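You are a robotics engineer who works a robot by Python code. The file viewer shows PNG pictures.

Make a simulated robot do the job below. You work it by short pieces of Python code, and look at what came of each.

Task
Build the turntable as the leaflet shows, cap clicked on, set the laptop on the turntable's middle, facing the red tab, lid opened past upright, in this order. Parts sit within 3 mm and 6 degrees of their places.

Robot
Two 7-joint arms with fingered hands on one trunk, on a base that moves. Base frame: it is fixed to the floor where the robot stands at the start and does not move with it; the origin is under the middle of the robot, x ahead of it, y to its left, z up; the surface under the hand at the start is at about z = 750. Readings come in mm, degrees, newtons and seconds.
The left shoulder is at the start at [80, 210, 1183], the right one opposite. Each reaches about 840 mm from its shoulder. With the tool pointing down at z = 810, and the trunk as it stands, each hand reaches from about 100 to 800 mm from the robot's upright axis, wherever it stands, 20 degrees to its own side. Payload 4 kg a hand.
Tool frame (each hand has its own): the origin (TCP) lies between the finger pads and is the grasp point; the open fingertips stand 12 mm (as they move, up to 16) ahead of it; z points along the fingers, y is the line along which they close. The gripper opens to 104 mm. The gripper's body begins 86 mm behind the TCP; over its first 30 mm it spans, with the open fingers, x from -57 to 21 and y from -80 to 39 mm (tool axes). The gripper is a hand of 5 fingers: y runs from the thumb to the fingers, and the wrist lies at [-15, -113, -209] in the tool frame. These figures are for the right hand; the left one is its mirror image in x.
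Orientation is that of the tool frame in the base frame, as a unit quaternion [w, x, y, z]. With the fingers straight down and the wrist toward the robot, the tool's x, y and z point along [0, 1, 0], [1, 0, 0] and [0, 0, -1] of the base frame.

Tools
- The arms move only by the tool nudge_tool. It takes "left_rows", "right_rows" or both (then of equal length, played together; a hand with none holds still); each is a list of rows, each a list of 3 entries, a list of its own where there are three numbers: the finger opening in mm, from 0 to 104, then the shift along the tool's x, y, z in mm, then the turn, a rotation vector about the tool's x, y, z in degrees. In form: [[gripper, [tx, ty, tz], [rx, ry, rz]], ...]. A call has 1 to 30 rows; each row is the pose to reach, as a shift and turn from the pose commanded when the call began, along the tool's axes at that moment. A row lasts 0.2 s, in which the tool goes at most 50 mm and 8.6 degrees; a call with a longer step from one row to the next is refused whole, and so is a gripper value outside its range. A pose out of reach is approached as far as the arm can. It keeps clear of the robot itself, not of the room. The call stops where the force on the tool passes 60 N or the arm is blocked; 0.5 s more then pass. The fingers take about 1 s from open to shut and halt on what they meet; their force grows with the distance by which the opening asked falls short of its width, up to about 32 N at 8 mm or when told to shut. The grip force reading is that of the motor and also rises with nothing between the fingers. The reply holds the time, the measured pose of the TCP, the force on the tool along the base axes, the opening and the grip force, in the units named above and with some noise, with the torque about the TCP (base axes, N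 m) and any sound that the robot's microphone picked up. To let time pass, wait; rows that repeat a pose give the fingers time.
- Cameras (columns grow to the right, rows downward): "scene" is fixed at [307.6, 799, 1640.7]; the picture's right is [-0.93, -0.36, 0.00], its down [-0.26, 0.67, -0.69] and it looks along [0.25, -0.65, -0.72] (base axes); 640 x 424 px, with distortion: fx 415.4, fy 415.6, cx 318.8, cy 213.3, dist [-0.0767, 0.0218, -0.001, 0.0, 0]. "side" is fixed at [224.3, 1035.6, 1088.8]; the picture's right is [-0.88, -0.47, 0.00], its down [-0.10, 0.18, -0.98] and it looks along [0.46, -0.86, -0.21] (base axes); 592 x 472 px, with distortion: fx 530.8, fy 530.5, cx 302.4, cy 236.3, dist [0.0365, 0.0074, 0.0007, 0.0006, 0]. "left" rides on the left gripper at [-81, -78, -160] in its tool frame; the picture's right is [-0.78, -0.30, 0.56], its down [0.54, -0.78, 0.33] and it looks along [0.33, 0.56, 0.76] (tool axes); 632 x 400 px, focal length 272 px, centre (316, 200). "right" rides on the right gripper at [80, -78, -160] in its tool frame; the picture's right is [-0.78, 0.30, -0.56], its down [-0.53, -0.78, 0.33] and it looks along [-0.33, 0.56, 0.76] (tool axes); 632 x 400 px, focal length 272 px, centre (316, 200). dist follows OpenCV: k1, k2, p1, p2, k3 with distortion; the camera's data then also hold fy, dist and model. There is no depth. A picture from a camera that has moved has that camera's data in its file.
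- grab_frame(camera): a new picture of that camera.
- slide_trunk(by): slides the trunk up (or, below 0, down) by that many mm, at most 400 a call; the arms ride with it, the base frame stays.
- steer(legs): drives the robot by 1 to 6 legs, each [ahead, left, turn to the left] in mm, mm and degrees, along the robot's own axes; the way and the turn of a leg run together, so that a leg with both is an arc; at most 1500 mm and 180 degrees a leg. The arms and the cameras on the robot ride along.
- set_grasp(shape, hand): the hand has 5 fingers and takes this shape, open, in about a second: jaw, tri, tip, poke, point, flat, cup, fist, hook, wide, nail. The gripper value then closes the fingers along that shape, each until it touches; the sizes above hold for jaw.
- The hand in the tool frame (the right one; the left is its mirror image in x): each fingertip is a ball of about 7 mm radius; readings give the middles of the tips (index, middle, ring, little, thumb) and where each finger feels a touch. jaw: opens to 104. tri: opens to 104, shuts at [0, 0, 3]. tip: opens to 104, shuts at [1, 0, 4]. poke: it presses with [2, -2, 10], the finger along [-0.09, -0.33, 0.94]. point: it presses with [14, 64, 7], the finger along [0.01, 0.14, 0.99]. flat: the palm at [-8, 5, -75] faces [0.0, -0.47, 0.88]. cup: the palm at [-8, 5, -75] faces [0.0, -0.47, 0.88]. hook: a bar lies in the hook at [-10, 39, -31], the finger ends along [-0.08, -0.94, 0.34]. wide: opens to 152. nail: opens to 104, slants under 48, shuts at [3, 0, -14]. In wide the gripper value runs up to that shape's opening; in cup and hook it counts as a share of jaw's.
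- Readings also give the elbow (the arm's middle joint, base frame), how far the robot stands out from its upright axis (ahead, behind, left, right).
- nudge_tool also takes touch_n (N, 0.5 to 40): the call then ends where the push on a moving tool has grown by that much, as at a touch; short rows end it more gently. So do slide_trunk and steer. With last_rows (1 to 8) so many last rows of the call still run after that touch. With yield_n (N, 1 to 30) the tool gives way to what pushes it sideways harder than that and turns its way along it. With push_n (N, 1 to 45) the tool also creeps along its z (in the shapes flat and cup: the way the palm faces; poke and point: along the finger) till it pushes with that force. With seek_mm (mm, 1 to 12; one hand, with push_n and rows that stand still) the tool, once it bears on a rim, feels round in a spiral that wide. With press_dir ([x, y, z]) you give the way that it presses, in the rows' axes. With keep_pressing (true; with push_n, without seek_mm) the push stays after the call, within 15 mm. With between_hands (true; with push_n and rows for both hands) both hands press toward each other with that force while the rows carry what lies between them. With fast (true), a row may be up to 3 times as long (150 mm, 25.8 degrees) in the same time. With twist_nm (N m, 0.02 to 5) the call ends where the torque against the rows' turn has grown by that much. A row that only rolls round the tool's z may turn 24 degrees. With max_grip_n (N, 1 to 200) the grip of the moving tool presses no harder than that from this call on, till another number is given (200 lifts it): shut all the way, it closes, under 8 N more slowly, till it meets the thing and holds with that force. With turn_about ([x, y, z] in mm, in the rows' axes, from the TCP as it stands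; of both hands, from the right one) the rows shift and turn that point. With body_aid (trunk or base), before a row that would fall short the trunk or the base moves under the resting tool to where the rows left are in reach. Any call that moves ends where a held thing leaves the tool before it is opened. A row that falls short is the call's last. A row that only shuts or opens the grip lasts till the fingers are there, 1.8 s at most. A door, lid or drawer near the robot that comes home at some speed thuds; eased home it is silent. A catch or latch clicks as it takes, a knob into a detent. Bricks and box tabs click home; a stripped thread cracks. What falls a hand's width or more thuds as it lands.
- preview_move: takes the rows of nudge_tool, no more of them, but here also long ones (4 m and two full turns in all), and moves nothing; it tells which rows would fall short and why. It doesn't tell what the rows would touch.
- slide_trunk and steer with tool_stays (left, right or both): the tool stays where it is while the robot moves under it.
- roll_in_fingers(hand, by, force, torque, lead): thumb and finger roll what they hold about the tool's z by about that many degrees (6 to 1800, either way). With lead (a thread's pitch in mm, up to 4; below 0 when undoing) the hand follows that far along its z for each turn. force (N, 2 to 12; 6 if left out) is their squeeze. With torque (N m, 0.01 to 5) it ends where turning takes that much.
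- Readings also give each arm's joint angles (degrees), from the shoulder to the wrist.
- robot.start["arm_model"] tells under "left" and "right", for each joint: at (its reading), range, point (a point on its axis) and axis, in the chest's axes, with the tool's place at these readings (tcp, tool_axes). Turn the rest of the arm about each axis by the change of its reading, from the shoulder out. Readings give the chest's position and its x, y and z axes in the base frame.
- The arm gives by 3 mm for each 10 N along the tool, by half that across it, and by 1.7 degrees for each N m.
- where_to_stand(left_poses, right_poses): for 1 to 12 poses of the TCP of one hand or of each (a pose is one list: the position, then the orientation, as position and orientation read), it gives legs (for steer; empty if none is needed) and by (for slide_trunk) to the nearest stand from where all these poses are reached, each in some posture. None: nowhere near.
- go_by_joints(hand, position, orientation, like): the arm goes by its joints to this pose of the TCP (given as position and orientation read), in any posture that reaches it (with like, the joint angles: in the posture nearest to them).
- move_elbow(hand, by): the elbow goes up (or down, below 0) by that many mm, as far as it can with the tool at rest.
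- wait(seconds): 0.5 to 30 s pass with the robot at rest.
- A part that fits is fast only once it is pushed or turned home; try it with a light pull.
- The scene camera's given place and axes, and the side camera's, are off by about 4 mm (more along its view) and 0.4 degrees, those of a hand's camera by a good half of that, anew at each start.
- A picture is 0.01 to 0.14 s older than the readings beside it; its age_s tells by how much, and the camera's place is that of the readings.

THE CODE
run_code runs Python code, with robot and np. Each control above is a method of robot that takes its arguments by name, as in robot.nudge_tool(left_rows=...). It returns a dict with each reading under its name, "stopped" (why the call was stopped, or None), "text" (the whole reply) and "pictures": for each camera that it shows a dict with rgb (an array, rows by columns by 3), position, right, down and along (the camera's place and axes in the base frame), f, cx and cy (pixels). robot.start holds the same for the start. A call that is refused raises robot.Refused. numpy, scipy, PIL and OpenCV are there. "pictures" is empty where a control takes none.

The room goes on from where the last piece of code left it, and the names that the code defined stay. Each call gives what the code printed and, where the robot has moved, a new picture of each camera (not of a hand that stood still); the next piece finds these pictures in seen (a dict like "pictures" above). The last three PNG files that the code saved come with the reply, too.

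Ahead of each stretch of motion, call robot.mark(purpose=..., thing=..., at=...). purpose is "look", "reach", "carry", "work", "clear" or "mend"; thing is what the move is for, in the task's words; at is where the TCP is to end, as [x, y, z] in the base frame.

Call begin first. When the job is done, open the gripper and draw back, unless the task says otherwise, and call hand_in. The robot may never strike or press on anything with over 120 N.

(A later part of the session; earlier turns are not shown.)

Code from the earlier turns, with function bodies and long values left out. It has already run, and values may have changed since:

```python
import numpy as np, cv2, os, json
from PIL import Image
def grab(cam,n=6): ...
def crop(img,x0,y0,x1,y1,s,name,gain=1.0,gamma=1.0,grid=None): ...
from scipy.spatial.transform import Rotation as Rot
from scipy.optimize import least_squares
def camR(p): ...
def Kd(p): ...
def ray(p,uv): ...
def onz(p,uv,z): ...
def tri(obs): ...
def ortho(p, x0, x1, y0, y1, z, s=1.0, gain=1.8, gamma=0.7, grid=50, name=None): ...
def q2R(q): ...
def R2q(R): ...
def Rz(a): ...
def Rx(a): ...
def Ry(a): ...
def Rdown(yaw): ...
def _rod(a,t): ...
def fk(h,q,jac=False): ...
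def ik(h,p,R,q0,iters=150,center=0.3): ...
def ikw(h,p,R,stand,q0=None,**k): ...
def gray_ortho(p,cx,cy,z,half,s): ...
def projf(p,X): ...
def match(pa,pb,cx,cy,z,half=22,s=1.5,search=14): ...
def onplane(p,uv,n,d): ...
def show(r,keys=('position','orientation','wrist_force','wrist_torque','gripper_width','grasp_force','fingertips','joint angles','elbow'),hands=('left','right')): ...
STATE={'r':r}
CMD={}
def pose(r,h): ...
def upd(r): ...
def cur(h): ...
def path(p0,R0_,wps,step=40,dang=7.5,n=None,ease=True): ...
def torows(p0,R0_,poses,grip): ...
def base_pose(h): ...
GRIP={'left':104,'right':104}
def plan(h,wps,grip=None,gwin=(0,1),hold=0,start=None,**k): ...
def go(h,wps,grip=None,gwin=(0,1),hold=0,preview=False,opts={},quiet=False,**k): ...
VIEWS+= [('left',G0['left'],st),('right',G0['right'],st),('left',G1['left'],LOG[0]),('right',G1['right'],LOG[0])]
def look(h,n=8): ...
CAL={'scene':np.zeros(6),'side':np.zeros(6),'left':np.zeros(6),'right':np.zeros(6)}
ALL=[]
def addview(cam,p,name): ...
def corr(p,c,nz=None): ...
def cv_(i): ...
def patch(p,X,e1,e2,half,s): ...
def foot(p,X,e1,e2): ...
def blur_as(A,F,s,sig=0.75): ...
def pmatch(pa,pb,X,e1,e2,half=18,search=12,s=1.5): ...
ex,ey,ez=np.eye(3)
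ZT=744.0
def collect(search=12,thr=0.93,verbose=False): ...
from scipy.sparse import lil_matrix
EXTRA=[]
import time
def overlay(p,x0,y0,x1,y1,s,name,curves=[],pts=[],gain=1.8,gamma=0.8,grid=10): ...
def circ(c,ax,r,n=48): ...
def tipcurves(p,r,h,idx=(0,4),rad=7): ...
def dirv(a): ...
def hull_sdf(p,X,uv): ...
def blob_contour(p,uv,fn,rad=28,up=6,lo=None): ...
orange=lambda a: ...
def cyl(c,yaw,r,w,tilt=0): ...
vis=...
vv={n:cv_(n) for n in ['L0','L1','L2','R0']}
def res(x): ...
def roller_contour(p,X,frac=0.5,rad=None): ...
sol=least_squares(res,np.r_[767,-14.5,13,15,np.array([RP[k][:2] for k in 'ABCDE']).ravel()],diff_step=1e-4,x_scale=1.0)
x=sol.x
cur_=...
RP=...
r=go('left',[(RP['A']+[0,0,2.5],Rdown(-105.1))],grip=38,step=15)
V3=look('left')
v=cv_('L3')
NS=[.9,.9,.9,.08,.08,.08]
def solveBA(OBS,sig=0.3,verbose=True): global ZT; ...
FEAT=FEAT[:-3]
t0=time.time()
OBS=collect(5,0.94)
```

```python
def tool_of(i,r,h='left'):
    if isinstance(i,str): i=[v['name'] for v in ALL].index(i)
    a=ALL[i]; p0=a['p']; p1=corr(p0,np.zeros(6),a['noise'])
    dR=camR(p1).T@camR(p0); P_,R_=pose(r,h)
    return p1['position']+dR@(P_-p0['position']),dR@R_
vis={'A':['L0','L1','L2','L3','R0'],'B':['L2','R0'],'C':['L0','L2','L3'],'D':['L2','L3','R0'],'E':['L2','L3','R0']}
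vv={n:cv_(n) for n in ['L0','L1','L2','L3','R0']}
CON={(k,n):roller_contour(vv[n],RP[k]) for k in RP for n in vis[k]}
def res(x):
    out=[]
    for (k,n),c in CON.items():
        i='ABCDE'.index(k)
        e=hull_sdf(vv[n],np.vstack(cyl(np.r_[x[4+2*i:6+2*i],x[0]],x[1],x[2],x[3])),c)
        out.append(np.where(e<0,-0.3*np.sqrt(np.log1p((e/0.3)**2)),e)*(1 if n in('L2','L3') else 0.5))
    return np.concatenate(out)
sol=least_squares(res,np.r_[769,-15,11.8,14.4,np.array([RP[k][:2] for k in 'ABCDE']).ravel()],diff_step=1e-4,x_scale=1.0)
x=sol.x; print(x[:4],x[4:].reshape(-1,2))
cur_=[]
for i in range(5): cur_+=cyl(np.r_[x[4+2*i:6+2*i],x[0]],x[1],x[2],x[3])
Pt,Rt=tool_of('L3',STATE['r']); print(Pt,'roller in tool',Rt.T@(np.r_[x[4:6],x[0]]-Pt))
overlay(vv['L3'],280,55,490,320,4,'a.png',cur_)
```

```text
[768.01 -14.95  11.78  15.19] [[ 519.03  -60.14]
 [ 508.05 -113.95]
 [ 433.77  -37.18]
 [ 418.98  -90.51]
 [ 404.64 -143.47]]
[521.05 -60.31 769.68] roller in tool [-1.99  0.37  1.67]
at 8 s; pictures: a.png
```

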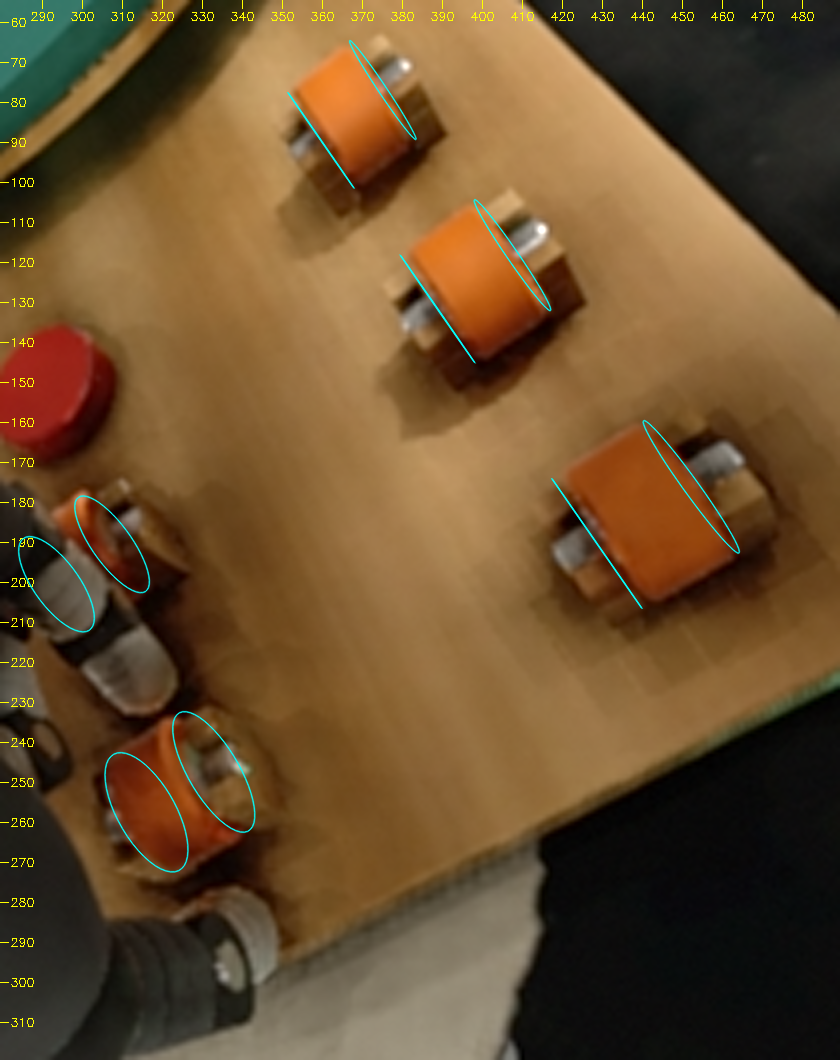

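```python
RP={'A':np.array([520.4,-60.5,768.]),'B':np.array([506.2,-113.7,768.]),'C':np.array([433.8,-37.2,768.]),'D':np.array([419.2,-90.4,768.]),'E':np.array([404.7,-143.5,768.])}
# prong: fork k, plate (-1 inner,+1 outer), side (+1 ccw,-1 cw)
def prong(b,k,pl,sd):
    cx,cy,yaw,rf,g,hs,zt=b; a=yaw+72*k
    return np.array([cx,cy,zt])+dirv(a)*(rf+pl*g)+dirv(a+90)*sd*hs
ob=[('L0',4,-1,1,(405.3,215)),('L0',4,-1,-1,(409.8,221.5)),('L0',4,1,1,(418,207)),('L0',4,1,-1,(423,213.3)),
    ('L0',3,-1,1,(404.3,297.3)),('L0',3,-1,-1,(398,304)),('L0',3,1,1,(416.5,309.5)),('L0',3,1,-1,(410.5,317)),
    ('L0',0,-1,-1,(348.8,196.5)),('L0',0,-1,1,(342,198.5)),('L0',0,1,-1,(347.5,186.5)),('L0',1,-1,-1,(305.7,244.3)),('L0',1,-1,1,(304,251)),
    ('D0',2,-1,-1,(360.7,324.7)),('D0',2,-1,1,(368,324)),('D0',2,1,1,(372.3,329.3)),('D0',1,-1,-1,(298.3,312.7)),('D0',1,-1,1,(302.3,314.7)),('D0',1,1,-1,(287,315.2)),('D0',1,1,1,(291,317)),
    ('D0',0,-1,-1,(309.6,292.7)),('D0',0,1,-1,(301.6,290.3)),('D0',0,1,1,(297.5,291.6)),('D0',4,1,1,(365.3,286.7)),('D0',4,1,-1,(371.3,287.4)),('D0',4,-1,1,(362,289.3))]
vv={n:cv_(n) for n in ['L0','D0','S0','L1']}
sol=least_squares(lambda b:np.concatenate([projf(vv[n],prong(b,k,pl,sd))[0]-uv for n,k,pl,sd,uv in ob]),[578,191,-15,107,11,6.5,773],loss='soft_l1',f_scale=0.5)
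B=sol.x; print(B,sol.fun.round(1))
def box(c,a,lx,ly,z0,z1):
    e1=dirv(a)*lx/2;e2=dirv(a+90)*ly/2; c=np.array([c[0],c[1],0.])
    q=[c+e1+e2,c-e1+e2,c-e1-e2,c+e1-e2]; t=[x+ez*z1 for x in q]; u=[x+ez*z0 for x in q]
    return [np.array(t+t[:1])]+[np.array([a_,b_]) for a_,b_ in zip(t,u)]
def forkcurves(b,ks=range(5),full=False):
    out=[]
    for k in ks:
        for pl in(-1,1):
            for sd in(-1,1):
                bb=box(prong(b,k,pl,sd),b[2]+72*k,6,6,b[6]-18,b[6]); out+=bb if full else bb[:1]
    return out
ZB=755
cu=forkcurves(B)+[circ([B[0],B[1],ZB],ez,135,120),circ([B[0],B[1],ZB],ez,17),circ([B[0],B[1],779],ez,17),circ([B[0],B[1],786],ez,9.5)]
overlay(vv['L0'],280,165,470,350,5.5,'a.png',cu)
overlay(vv['D0'],265,275,445,355,7,'b.png',cu)
overlay(vv['S0'],245,215,375,320,8,'c.png',cu)
```

```text
[580.37 193.05 -14.92 108.19  10.58   6.23 772.84] [ 0.1 -0.3  0.1 -0.1 -0.1 -0.5 -0.2 -0.1 -0.3 -0.1 -0.1  0.1  0.   0.3 -0.3 -0.2 -0.1 -0.1  0.4  0.2 -0.4 -0.8 -0.   0.2  0.4  0.4 -0.   0.1  0.1  0.2 -0.  -0.2  0.1
  0.1 -0.4  0.4  0.4 -0.3 -0.1  0.2  0.3 -0.1  0.2 -0.  -0.1  0.1  0.2 -0.1  0.2  0.   0.1  0.2]
at 8 s; pictures: a.png, b.png, c.png
```

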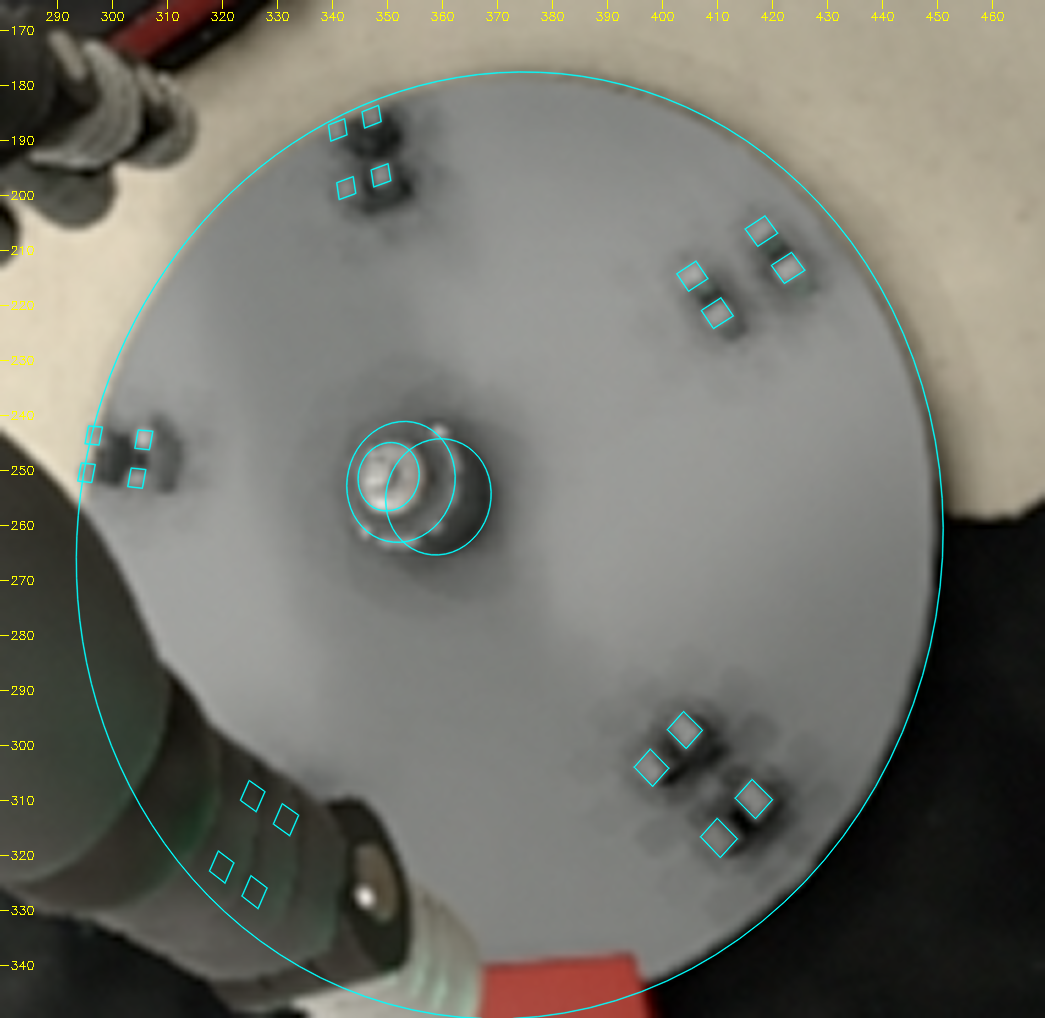

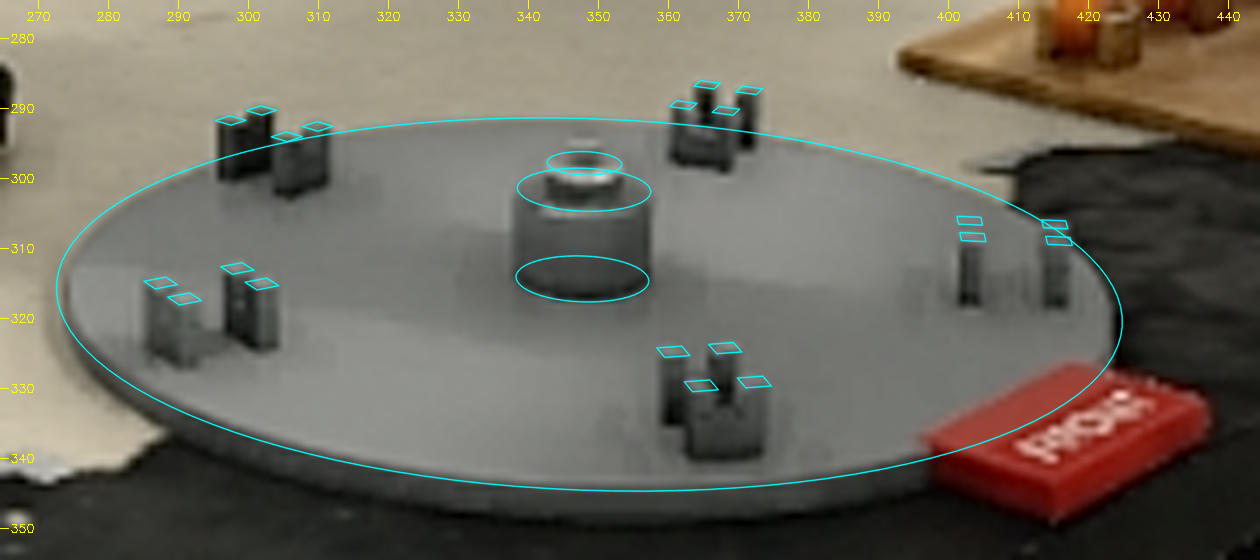

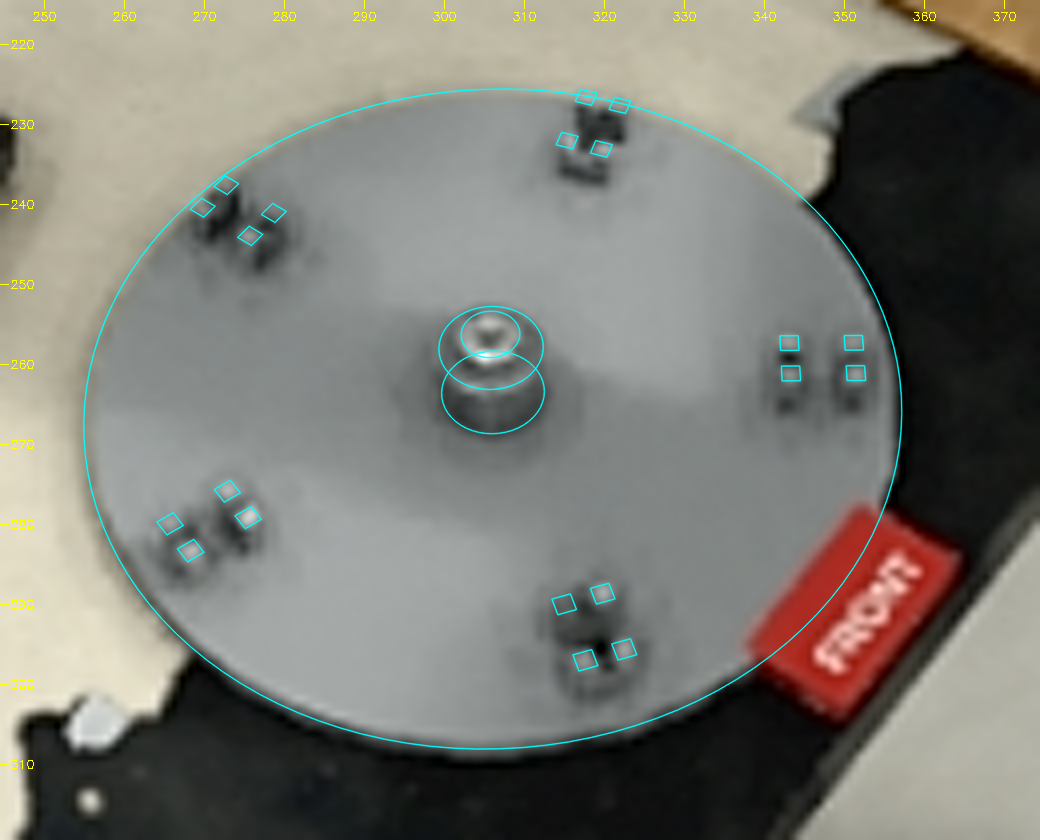

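```python
robot.mark(purpose='reach',thing='first roller',at=[520,-60,770])
r=upd(robot.nudge_tool(left_rows=[[10,[0,0,0],[0,0,0]]],max_grip_n=12)); GRIP['left']=10; show(r,hands=('left',))
V4=look('left'); addview('left',V4,'L4'); ALL[-1]['noise']=ALL[-2]['noise'].copy()
v=cv_('L4')
a=overlay(cv_('L3'),285,205,365,305,7,None,[],gain=2.3)
b=overlay(v,285,205,365,305,7,None,tipcurves(v,r,'left'),gain=2.3)
Image.fromarray(np.hstack([a,b])).save('a.png')
```

```text
t 9.7 stopped None base [167.5, -1.8, -14.0] chest [171.1, -2.3, 1182.8]
  left {'position': [520.4, -61.1, 769.9], 'orientation': [-0.001, 0.991, -0.131, 0.0], 'wrist_force': [-0.4, 0.5, -0.4], 'wrist_torque': [-0.01, 0.03, 0.0], 'gripper_width': 21.9, 'grasp_force': 11.8, 'fingertips': [[-0.3, 15.9, 2.8], [8.9, -3.1, -51.8], [24.5, -6.9, -60.6], [36.2, -7.4, -67.3], [-0.2, -17.3, 2.4]], 'joint angles': [-3.9, 7.0, -10.4, 98.6, 37.1, -94.3, -70.0], 'elbow': [315.4, 182.8, 881.2]}
  ["left joints allow a turn about the tool's z of: [160.0, -140.0]"]
  left_touch: [[0.1, 11.4, 1.8], -, -, -, [0.0, -10.8, 1.6]]
at 10 s; pictures: scene, left, side, a.png
```

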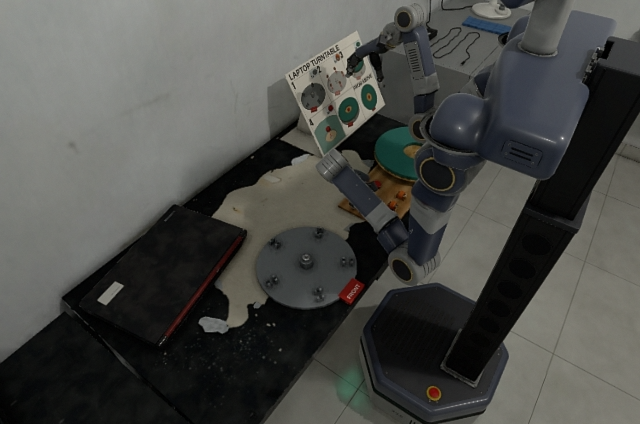

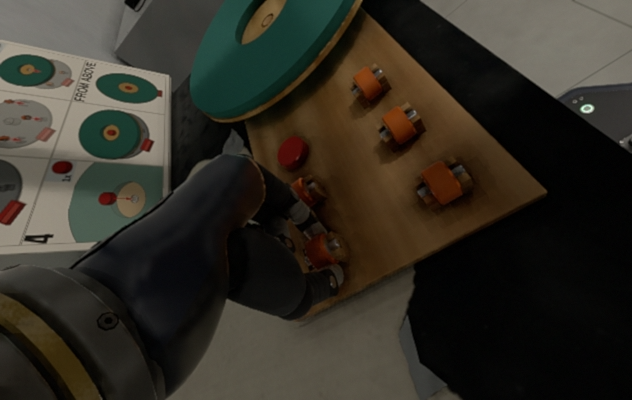

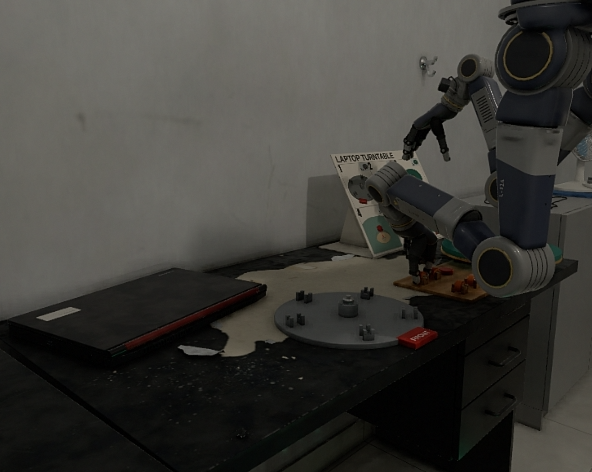

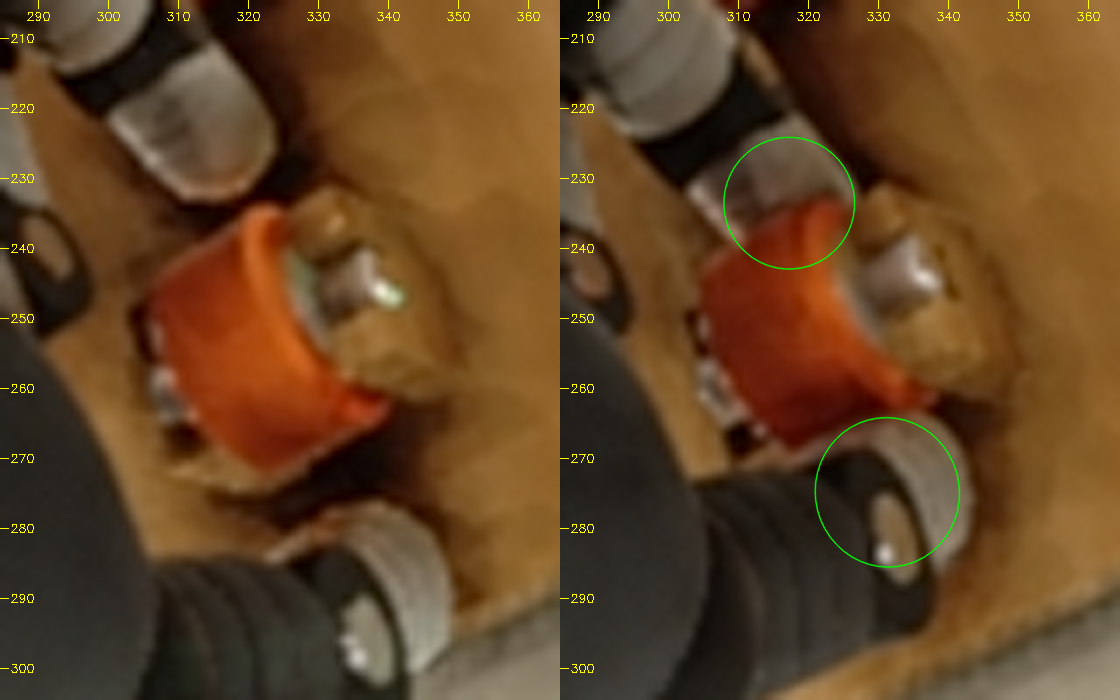

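```python
def forkc(k,b=None):
    b=B if b is None else b
    return np.array([b[0],b[1],b[6]])+dirv(b[2]+72*k)*b[3]
F0=forkc(0); print(F0)
p0,R0_=base_pose('left')
tgt=np.r_[F0[:2],793.5]
robot.mark(purpose='carry',thing='first roller',at=[float(F0[0]),float(F0[1]),770])
pre=[(p0+[0,0,5],R0_),(p0+[0,0,14],R0_)]
ps=pre+path(pre[-1][0],R0_,[(p0+[12,16,42],R0_),(tgt+[-14,-18,22],Rdown(B[2]-90)),(tgt,Rdown(B[2]-90))],step=35)
def run(h,ps,grip,opts={},quiet=False):
    p0,R0_=base_pose(h); rows=torows(p0,R0_,ps,grip)
    r=upd(robot.nudge_tool(**{h+'_rows':rows},**opts)); GRIP[h]=rows[-1][0]
    if r['stopped'] or any(o in opts for o in('push_n','yield_n')): CMD.pop(h,None)
    else: CMD[h]=ps[-1]
    if not quiet:
        show(r,hands=(h,)); p,R=pose(r,h)
        print('  rows',len(rows),'err',(p-ps[-1][0]).round(1),Rot.from_matrix(R@ps[-1][1].T).as_rotvec(degrees=True).round(2))
    return r
r=run('left',ps,10)
V5=look('left'); addview('left',V5,'L5'); D5=grab('side'); S5=grab('scene')
v=cv_('L5'); Pt,Rt=pose(r,'left')
overlay(v,280,205,380,310,9,'a.png',forkcurves(B)+cyl(Pt+Rt@[-.5,.3,1.3],B[2],11.75,14),gain=2.3)
overlay(corr(D5,CAL['side']),280,255,340,315,12,'b.png',forkcurves(B)+cyl(Pt+Rt@[-.5,.3,1.3],B[2],11.75,14),gain=2.3)
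overlay(v,280,20,632,400,2.8,'c.png',forkcurves(B),gain=2.0,grid=20)
```

```text
[684.91 165.21 772.84]
t 13.1 stopped None base [167.5, -1.8, -14.0] chest [171.8, -1.5, 1181.9]
  left {'position': [686.3, 165.4, 794.4], 'orientation': [-0.001, 0.991, -0.131, 0.0], 'wrist_force': [-0.4, 0.7, 0.0], 'wrist_torque': [0.01, 0.0, -0.02], 'gripper_width': 21.2, 'grasp_force': 11.4, 'fingertips': [[-0.3, 15.9, 2.8], [8.2, -1.4, -57.8], [25.4, -4.2, -66.1], [37.3, -4.9, -69.7], [-0.2, -17.3, 2.4]], 'joint angles': [33.1, 34.3, -12.9, 68.5, 44.5, -112.5, -100.5], 'elbow': [439.5, 237.1, 922.3]}
  ["left joints allow a turn about the tool's z of: [100.0, -300.0]"]
  left_touch: [[-0.2, 11.9, 2.3], -, -, -, [-0.1, -11.3, 1.2]]
  rows 12 err [1.4 0.2 0.9] [ 0.11 -0.01 -0.15]
at 13 s; pictures: scene, left, side, a.png, b.png, c.png
```

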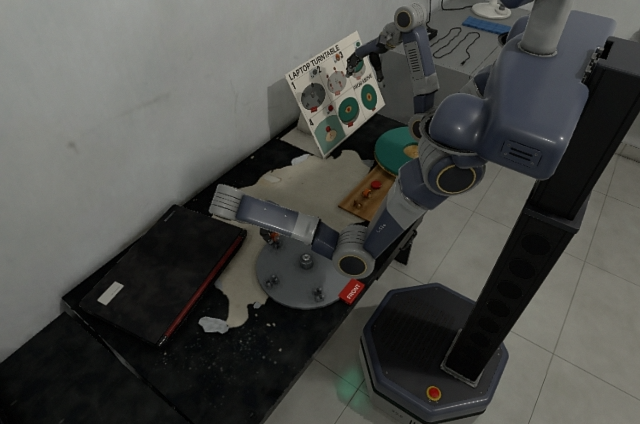

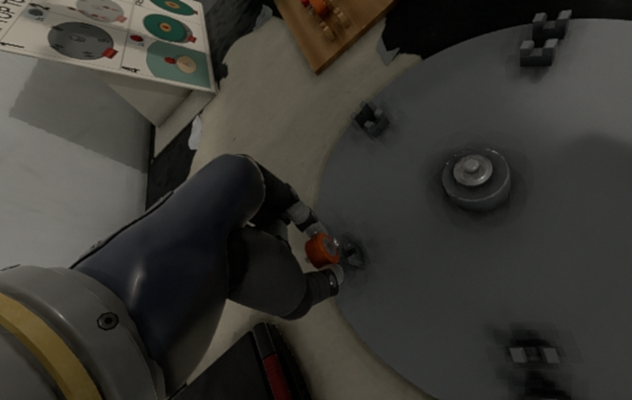

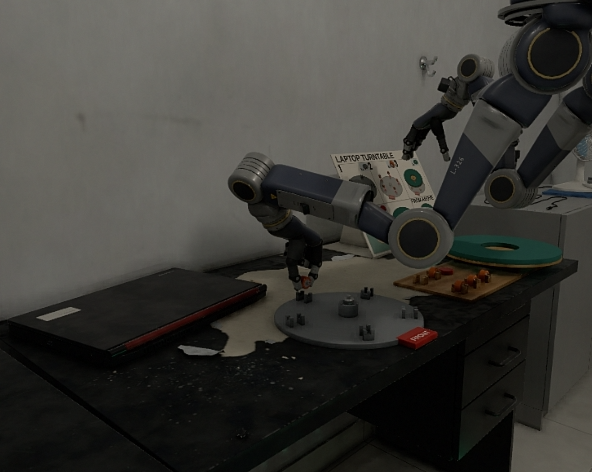

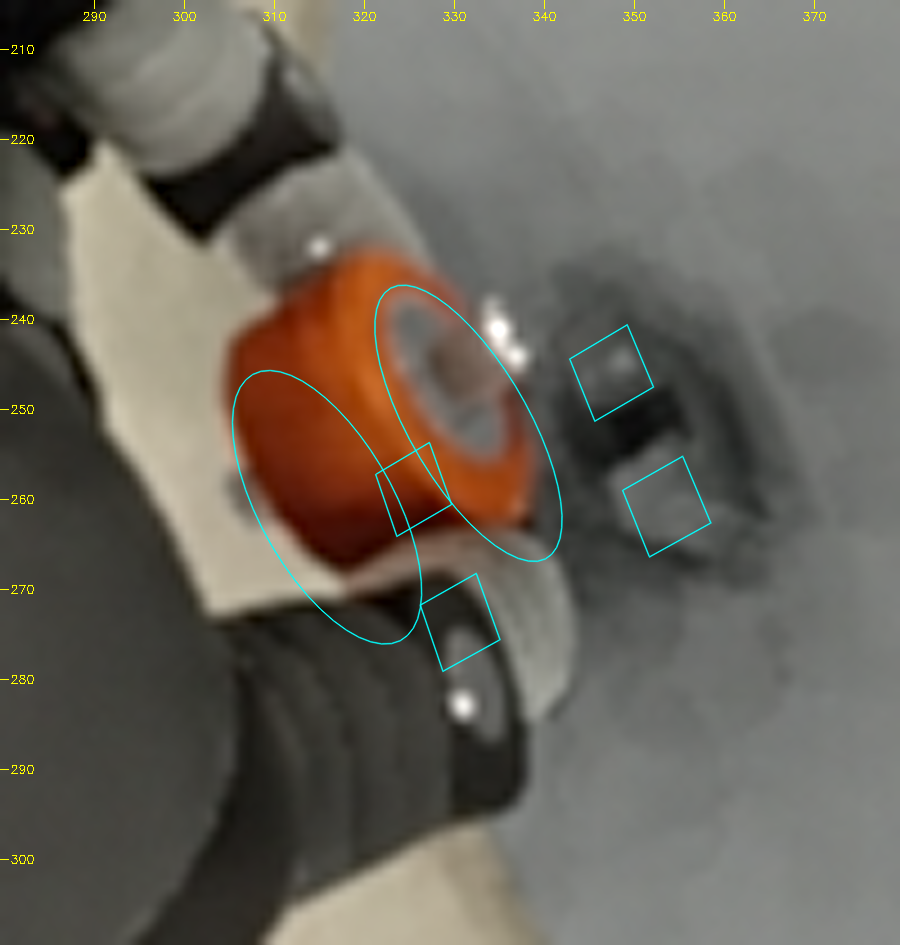

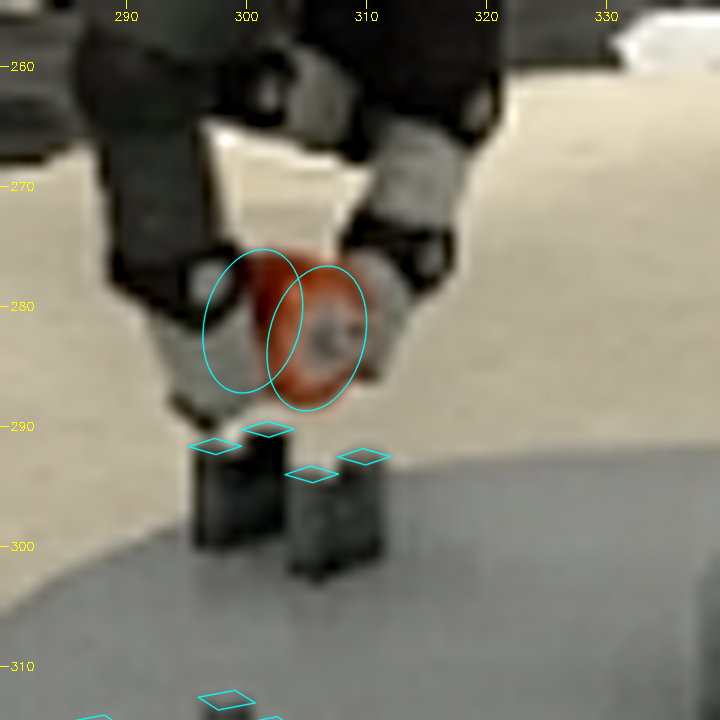

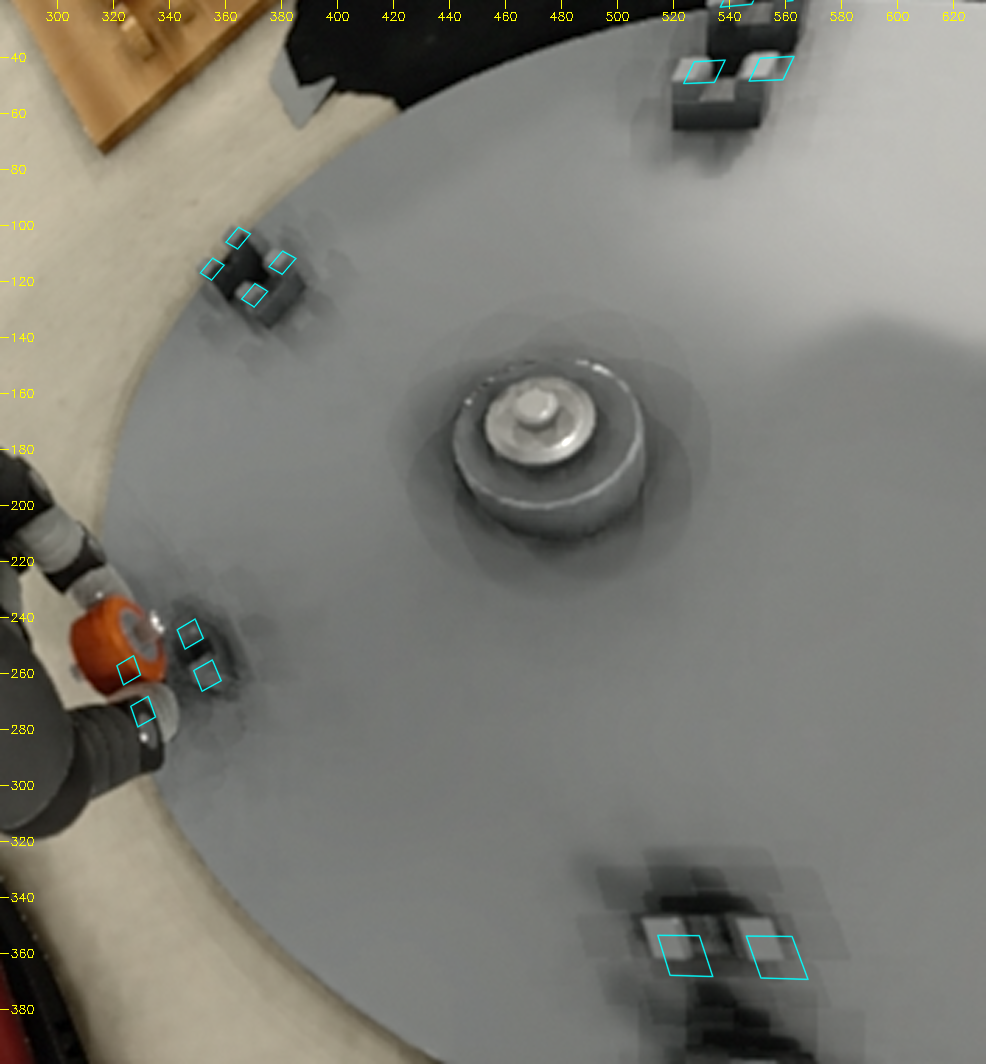

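```python
for h,p,rr in VIEWS:
    P_,R_=pose(rr,h); print(h,R_.T@(p['position']-P_),np.round(camR(p)@R_,3).ravel().tolist(),p['age_s'], p['position'])
crop(V5['rgb'],500,0,600,80,10,'a.png',2.3,0.8,10)
crop(V5['rgb'],335,90,405,150,12,'b.png',2.3,0.8,10)
crop(V5['rgb'],490,320,590,400,10,'c.png',2.8,0.8,10)
```

```text
left [ -82.02  -79.02 -158.77] [-0.775, -0.297, 0.558, 0.535, -0.777, 0.33, 0.336, 0.555, 0.761] 0.041 [ 424.1   51.7 1156.3]
right [  80.88  -77.72 -162.5 ] [-0.777, 0.296, -0.556, -0.534, -0.777, 0.333, -0.334, 0.555, 0.762] 0.029 [ 427.1 -153.3 1172.4]
left [ -81.    -79.55 -157.65] [-0.776, -0.294, 0.558, 0.535, -0.776, 0.334, 0.335, 0.558, 0.76] 0.045 [ 592.8  -52.2 1155.3]
right [  82.26  -77.6  -160.81] [-0.776, 0.296, -0.557, -0.535, -0.776, 0.333, -0.334, 0.557, 0.761] 0.033 [ 545.4 -252.6 1172. ]
left [ -80.61  -77.05 -159.24] [-0.776, -0.298, 0.556, 0.535, -0.777, 0.331, 0.333, 0.555, 0.762] 0.021 [461.   34.2 984.4]
left [ -81.65  -77.34 -160.03] [-0.776, -0.294, 0.558, 0.533, -0.778, 0.332, 0.337, 0.555, 0.761] 0.051 [461.7  34.3 929.9]
left [ -81.57  -77.38 -159.93] [-0.775, -0.295, 0.558, 0.534, -0.777, 0.332, 0.336, 0.556, 0.76] 0.02 [461.7  34.5 930. ]
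left [ -80.74  -74.7  -158.53] [-0.776, -0.294, 0.558, 0.534, -0.777, 0.333, 0.336, 0.556, 0.76] 0.044 [627.7 258.2 953.1]
at 13 s; pictures: a.png, b.png, c.png
```

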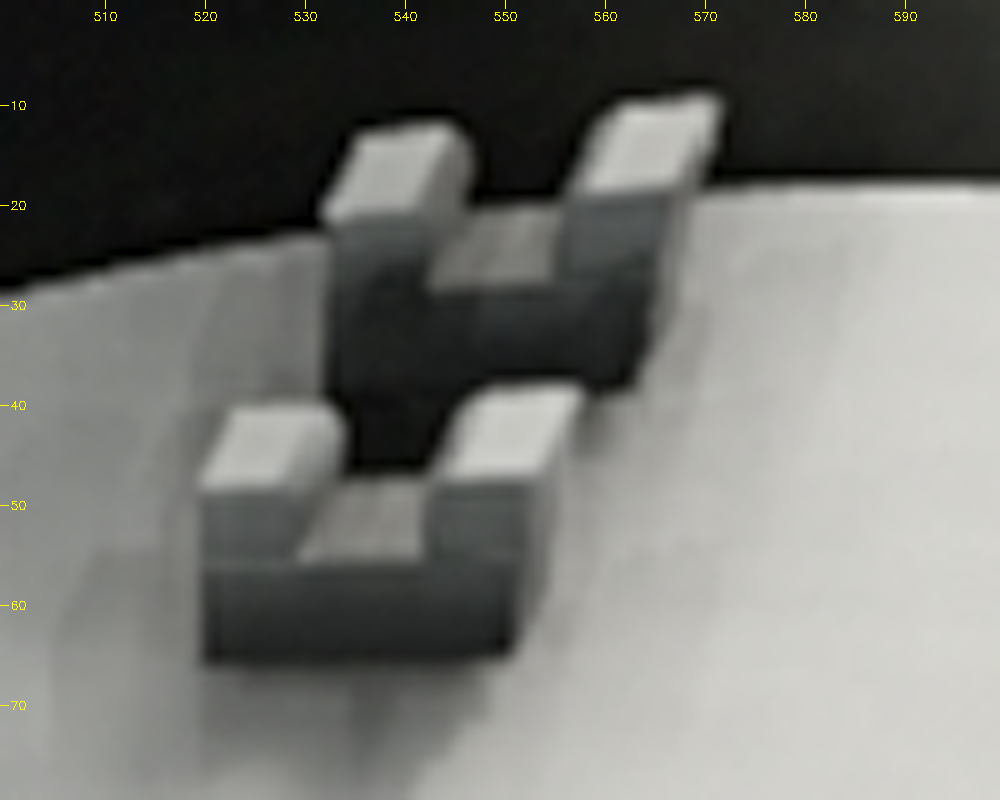

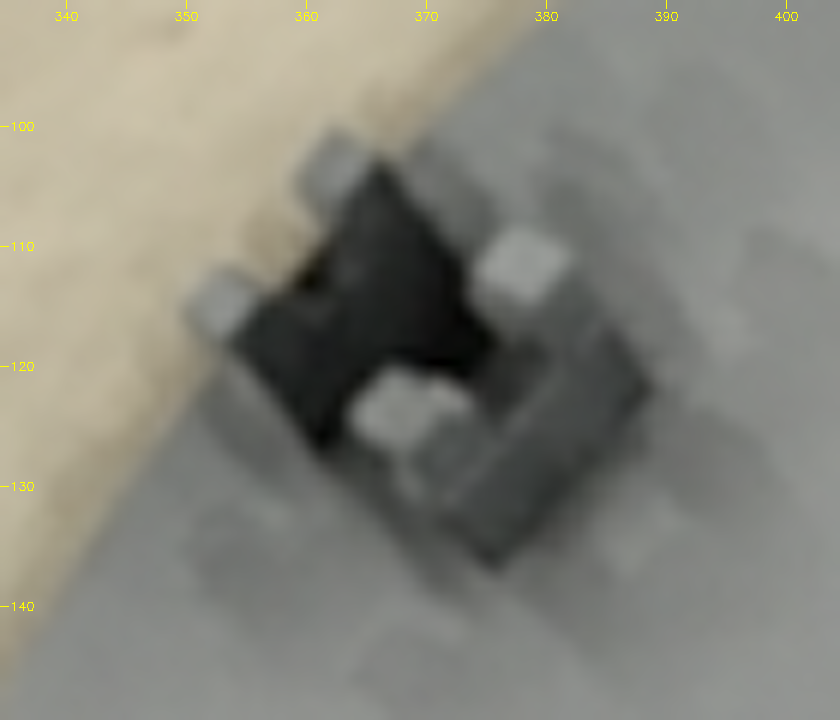

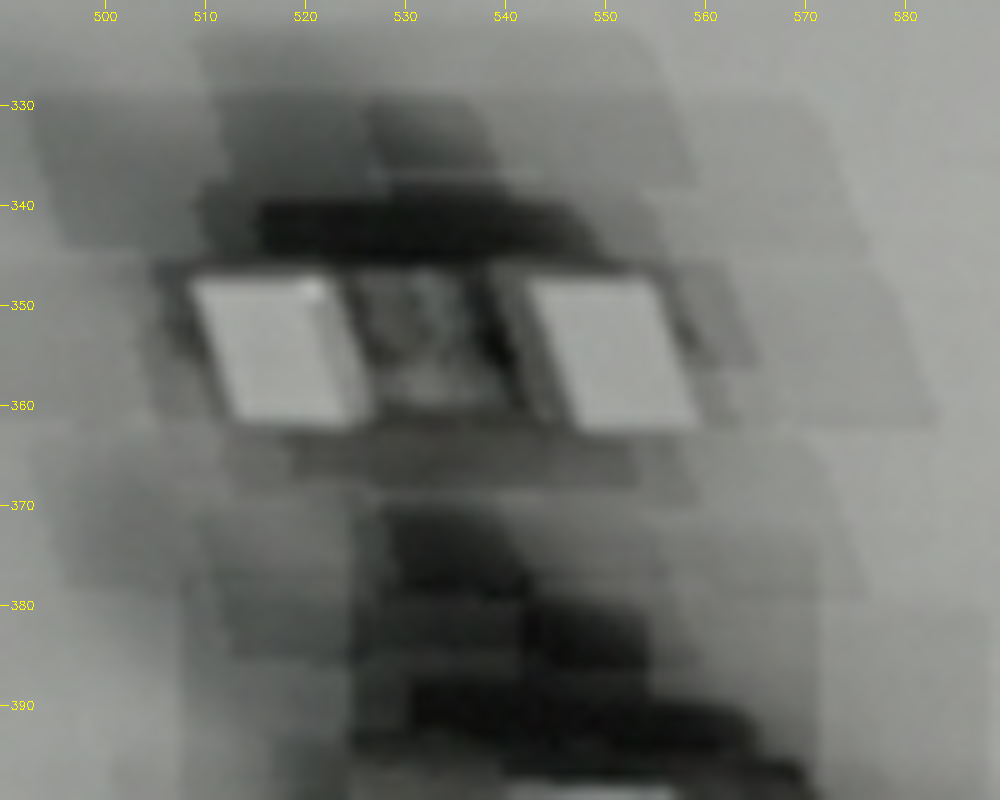

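```python
MOUNT={'left':(np.array([-81,-78,-160.]),camR(dict(right=[-.7757,-.2953,.5577],down=[.5342,-.777,.332],along=[.3355,.5556,.7606]))),
       'right':(np.array([80.5,-78,-160.5]),camR(dict(right=[-.776,.2955,-.557],down=[-.5342,-.777,.332],along=[-.3352,.5556,.761])))}
def vi(n): return [v['name'] for v in ALL].index(n) if isinstance(n,str) else n
def tool_of(n):
    a=ALL[vi(n)]; p1=corr(a['p'],np.zeros(6),a['noise']); t,M=MOUNT[a['cam']]
    R=camR(p1).T@M; return p1['position']-R@t,R
def cam_in_tool(h,p):
    t,M=MOUNT[h]; q=dict(p); q['position']=t; q['right'],q['down'],q['along']=M
    return corr(q,CAL[h])
GEO=dict(cx=580.37,cy=193.05,yaw=-14.92,rf=108.2,g=10.6,t=5.5,w=18.3,s=6.8,zt=772.8,zs=765,zb=755,c=1.2,Rb=133.5,rp=16.5,zp=778,rq=9.5,zq=786)
def fork_model(G,ks=range(5)):
    E=[];BX=[]   # edges: (a,b,n1,n2) ; boxes for occlusion
    for k in ks:
        a=G['yaw']+72*k; u=dirv(a); v=dirv(a+90); c0=np.array([G['cx'],G['cy'],0])
        for pl in(-1,1):
            o=c0+u*(G['rf']+pl*G['g']); P_=lambda x,y,z:o+u*x+v*y+ez*z
            t=G['t']/2;w=G['w']/2;s=G['s']/2;c=G['c'];zt,zs,zb=G['zt'],G['zs'],G['zb']
            for sd in(-1,1):
                E.append((P_(-t,sd*w,zt),P_(t,sd*w,zt),ez,sd*v,k))
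                for f in(-1,1):
                    E.append((P_(f*t,sd*(s+c),zt),P_(f*t,sd*w,zt),ez,f*u,k))
                    E.append((P_(f*t,sd*w,zb),P_(f*t,sd*w,zt),sd*v,f*u,k))
                    E.append((P_(f*t,sd*s,zs),P_(f*t,sd*s,zt-c),-sd*v,f*u,k))
                E.append((P_(-t,sd*w,zb),P_(t,sd*w,zb),sd*v,sd*v,k))
                BX.append((o,u,v,np.array([-t,min(sd*s,sd*w),zb]),np.array([t,max(sd*s,sd*w),zt])))
            for f in(-1,1):
                E.append((P_(f*t,-w,zb),P_(f*t,w,zb),f*u,f*u,k)); E.append((P_(f*t,-s,zs),P_(f*t,s,zs),ez,f*u,k))
            BX.append((o,u,v,np.array([-t,-w,zb]),np.array([t,w,zs])))
    c0=np.array([G['cx'],G['cy'],0])
    for r_,z_,n_,tag in [(G['Rb'],G['zb'],72,'rim'),(G['rq'],G['zq'],12,'pin')]:
        for i in range(n_):
            a=360/n_*i; h_=180/n_; tt=dirv(a+90)*r_*np.radians(h_)*0.8
            E.append((c0+dirv(a)*r_+ez*z_-tt,c0+dirv(a)*r_+ez*z_+tt,ez,dirv(a),tag))
    return E,BX
def occluded(X,o,BX):
    occ=np.zeros(len(X),bool)
    for oo,u,v,lo,hi in BX:
        M=np.array([u,v,ez]); a=(X-oo)@M.T; d=(o-oo)@M.T-a
        with np.errstate(divide='ignore',invalid='ignore'):
            t0=(lo+0.15-a)/d;t1=(hi-0.15-a)/d
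        tn=np.minimum(t0,t1).max(1);tf=np.maximum(t0,t1).min(1); occ|=(tn<tf)&(tf>0)
    return occ
HANDPOLY=np.array([[0,255],[70,255],[200,150],[255,145],[325,215],[342,240],[347,285],[338,300],[300,322],[270,322],[228,305],[175,400],[0,400]],np.float32)
from scipy.ndimage import map_coordinates
def edge_meas(p,E,BX,use,mask=None,srch=2.0,minc=2.0):
    g=np.sqrt(p['rgb'].mean(2)+4)*16; H,W=g.shape; o=np.array(p['position']); out=[]
    for i,(a,b,n1,n2,tag) in enumerate(E):
        if tag not in use: continue
        m=(a+b)/2; d=(o-m)/np.linalg.norm(o-m)
        if (m-o)@p['along']<40 or max(n1@d,n2@d)<0.1: continue
        ua,ub=projf(p,[a,b]); Ln=np.linalg.norm(ub-ua)
        if Ln<2.5: continue
        tr=min(0.3,1.2/Ln); ts=np.linspace(tr,1-tr,max(3,int(Ln)));X=a+np.outer(ts,b-a); uv=projf(p,X)
        ok=~occluded(X,o,BX)&(uv[:,0]>4)&(uv[:,0]<W-5)&(uv[:,1]>4)&(uv[:,1]<H-5)
        if mask is not None: ok&=np.array([all(cv2.pointPolygonTest(mk,(float(x),float(y)),True)<-2 for mk in mask) for x,y in uv])
        if ok.sum()<max(2,0.4*len(ts)): continue
        t=(ub-ua)/Ln; n=np.array([-t[1],t[0]]); ss=np.arange(-srch-1,srch+1.01,0.25)
        pts=uv[ok][:,None,:]+ss[None,:,None]*n
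        prof=map_coordinates(g,[pts[...,1],pts[...,0]],order=3,prefilter=False).mean(0)
        gr=np.abs(np.gradient(prof,0.25)); js=[j for j in range(4,len(ss)-4) if gr[j]>=gr[j-1] and gr[j]>gr[j+1] and gr[j]>minc]
        if not js: continue
        j=max(js,key=lambda j:gr[j]*np.exp(-0.5*(ss[j]/srch)**2)); dj=0.5*(gr[j-1]-gr[j+1])/(gr[j-1]-2*gr[j]+gr[j+1])
        tm=ts[ok].mean(); um=projf(p,a+tm*(b-a))[0]
        out.append((i,tm,n,um@n+ss[j]+dj*0.25,min(1,gr[j]/10)*min(1.3,np.sqrt(ok.sum()/6))))
    return out
def edge_res(p,E,M):
    X=np.array([E[i][0]+tm*(E[i][1]-E[i][0]) for i,tm,*_ in M]); uv=projf(p,X)
    return np.array([(u@n-d)*w for u,(_,_,n,d,w) in zip(uv,M)])
def rob(e,s): return np.sign(e)*np.sqrt(np.log1p((e/s)**2))*1.3
def geo_curves(p,G,ks=range(5)):
    E,BX=fork_model(G,ks);o=np.array(p['position']);out=[]
    for a,b,n1,n2,tag in E:
        m=(a+b)/2;d=o-m
        if (m-o)@p['along']>40 and max(n1@d,n2@d)>0 and not occluded(m[None],o,BX)[0]: out.append(np.array([a,b]))
    return out
def fpt(G,k,pl,x,y,z):
    a=G['yaw']+72*k; return np.array([G['cx'],G['cy'],z])+dirv(a)*(G['rf']+pl*G['g']+x)+dirv(a+90)*y
# rough start for L5 from hand-picked corners
def picks(G):
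    t=G['t']/2;w=G['w']/2;z=G['zt']
    return [(fpt(G,3,-1,-t,w,z),(519.6,48.2)),(fpt(G,3,-1,t,-w,z),(557.8,38.2)),(fpt(G,3,1,t,-w,z),(571.9,8.7)),(fpt(G,3,-1,-t,w,G['zb']),(519.7,65.9)),
            (fpt(G,1,-1,-t,-w,z),(508.5,347.2)),(fpt(G,1,-1,t,w,z),(559.5,362.5)),(fpt(G,4,-1,0,-6.6,z),(378,111.75)),(fpt(G,4,1,0,6.6,z),(352.8,114.9)),(fpt(G,0,-1,0,6.6,z),(352,260.6))]
i5=vi('L5')
def res(x):
    ALL[i5]['noise']=x; v=cv_(i5); return np.r_[np.concatenate([projf(v,X)[0]-uv for X,uv in picks(GEO)])/0.5,x/[1.2,1.2,1.2,.1,.1,.1]]
sol=least_squares(res,np.zeros(6)); res(sol.x); print(sol.x,sol.fun.round(1))
```

```text
[-0.26  2.99  0.2   0.03 -0.2   0.02] [-0.1 -1.2 -0.2  0.7 -1.   1.7 -0.6  0.8  0.5  2.7  1.4 -0.3  0.5 -0.4  0.2 -0.7 -1.3 -4.5 -0.2  2.5  0.2  0.3 -2.   0.2]
at 13 s; pictures: none, as the robot has not moved
```

```python
NS=[1.2,1.2,1.2,.09,.09,.09]
GK=list(GEO.keys()); GP=dict(cx=1,cy=1,yaw=.5,rf=1,g=.5,t=.5,w=.5,s=.5,zt=1,zs=1.5,zb=1.5,c=.3,Rb=2,rp=1,zp=1,rq=1,zq=2); G00=dict(GEO)
EV={'L5':dict(use={0,1,3,4,'rim','pin'},mask=[HANDPOLY]),'L0':dict(use={0,3,4,'rim'},mask=[np.array([[280,230],[370,330],[400,335],[400,400],[250,400]],np.float32)]),'D0':dict(use={0,1,2,3,4},mask=None),'S0':dict(use={'rim'},mask=[np.array([[335,293],[352,276],[368,286],[350,310]],np.float32)])}
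def fitgeo(names,free,iters=3,keys=None):
    keys=GK if keys is None else keys
    for it in range(iters):
        E,BX=fork_model(GEO); Ms={n:edge_meas(cv_(n),E,BX,EV[n]['use'],EV[n]['mask'],srch=2.5 if it==0 else 1.25) for n in names}
        def res(x):
            for k,v in zip(keys,x): GEO[k]=v
            for j,n in enumerate(free): ALL[vi(n)]['noise']=x[len(keys)+6*j:len(keys)+6*j+6].copy()
            E,_=fork_model(GEO)
            return np.concatenate([rob(edge_res(cv_(n),E,Ms[n]),0.35) for n in names]+[[(GEO[k]-G00[k])/GP[k] for k in keys]]+[ALL[vi(n)]['noise']/NS for n in free])
        x0=np.r_[[GEO[k] for k in keys],np.concatenate([ALL[vi(n)]['noise'] for n in free])]
        sol=least_squares(lambda d:res(x0+d),np.zeros(len(x0)),diff_step=None,max_nfev=15); res(x0+sol.x)
    E,_=fork_model(GEO); sd=np.sqrt(np.diag(np.linalg.inv(sol.jac.T@sol.jac)))
    if keys: print({k:round(float(GEO[k]),2) for k in keys})
    for n in names: e=edge_res(cv_(n),E,Ms[n]); print(n,len(e),'mad',np.median(np.abs(e)).round(2),ALL[vi(n)]['noise'], sd[len(keys)+6*free.index(n):][:6] if n in free else '')
fitgeo(['L5','L0','D0','S0'],['L5'])
v=cv_('L5'); cu=geo_curves(v,GEO)
a=overlay(v,505,0,585,80,6,None,cu,gain=2.3);b=overlay(v,330,80,410,160,6,None,cu,gain=2.3);c=overlay(v,495,320,575,400,6,None,cu,gain=2.6);d=overlay(v,310,215,390,295,6,None,cu,gain=2.8)
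Image.fromarray(np.vstack([np.hstack([a,b]),np.hstack([c,d])])).save('a.png')
print(tool_of('L5')[0],STATE['r']['left_position'],CMD['left'][0])
```

```text
{'cx': 580.17, 'cy': 193.0, 'yaw': -14.95, 'rf': 108.09, 'g': 10.57, 't': 6.19, 'w': 17.92, 's': 6.32, 'zt': 772.83, 'zs': 766.14, 'zb': 755.68, 'c': 1.2, 'Rb': 132.66, 'rp': 16.5, 'zp': 778.0, 'rq': 10.1, 'zq': 784.13}
L5 117 mad 0.21 [-0.43  2.92  0.22  0.06 -0.12 -0.02] [0.1  0.18 0.24 0.06 0.05 0.05]
L0 103 mad 0.14 [ 0.81  0.22  0.24  0.05 -0.02 -0.02] 
D0 78 mad 0.17 [0. 0. 0. 0. 0. 0.] 
S0 57 mad 0.15 [0. 0. 0. 0. 0. 0.] 
[685.33 164.95 793.23] [686.3, 165.4, 794.4] [684.91 165.21 793.5 ]
at 13 s; pictures: a.png
```

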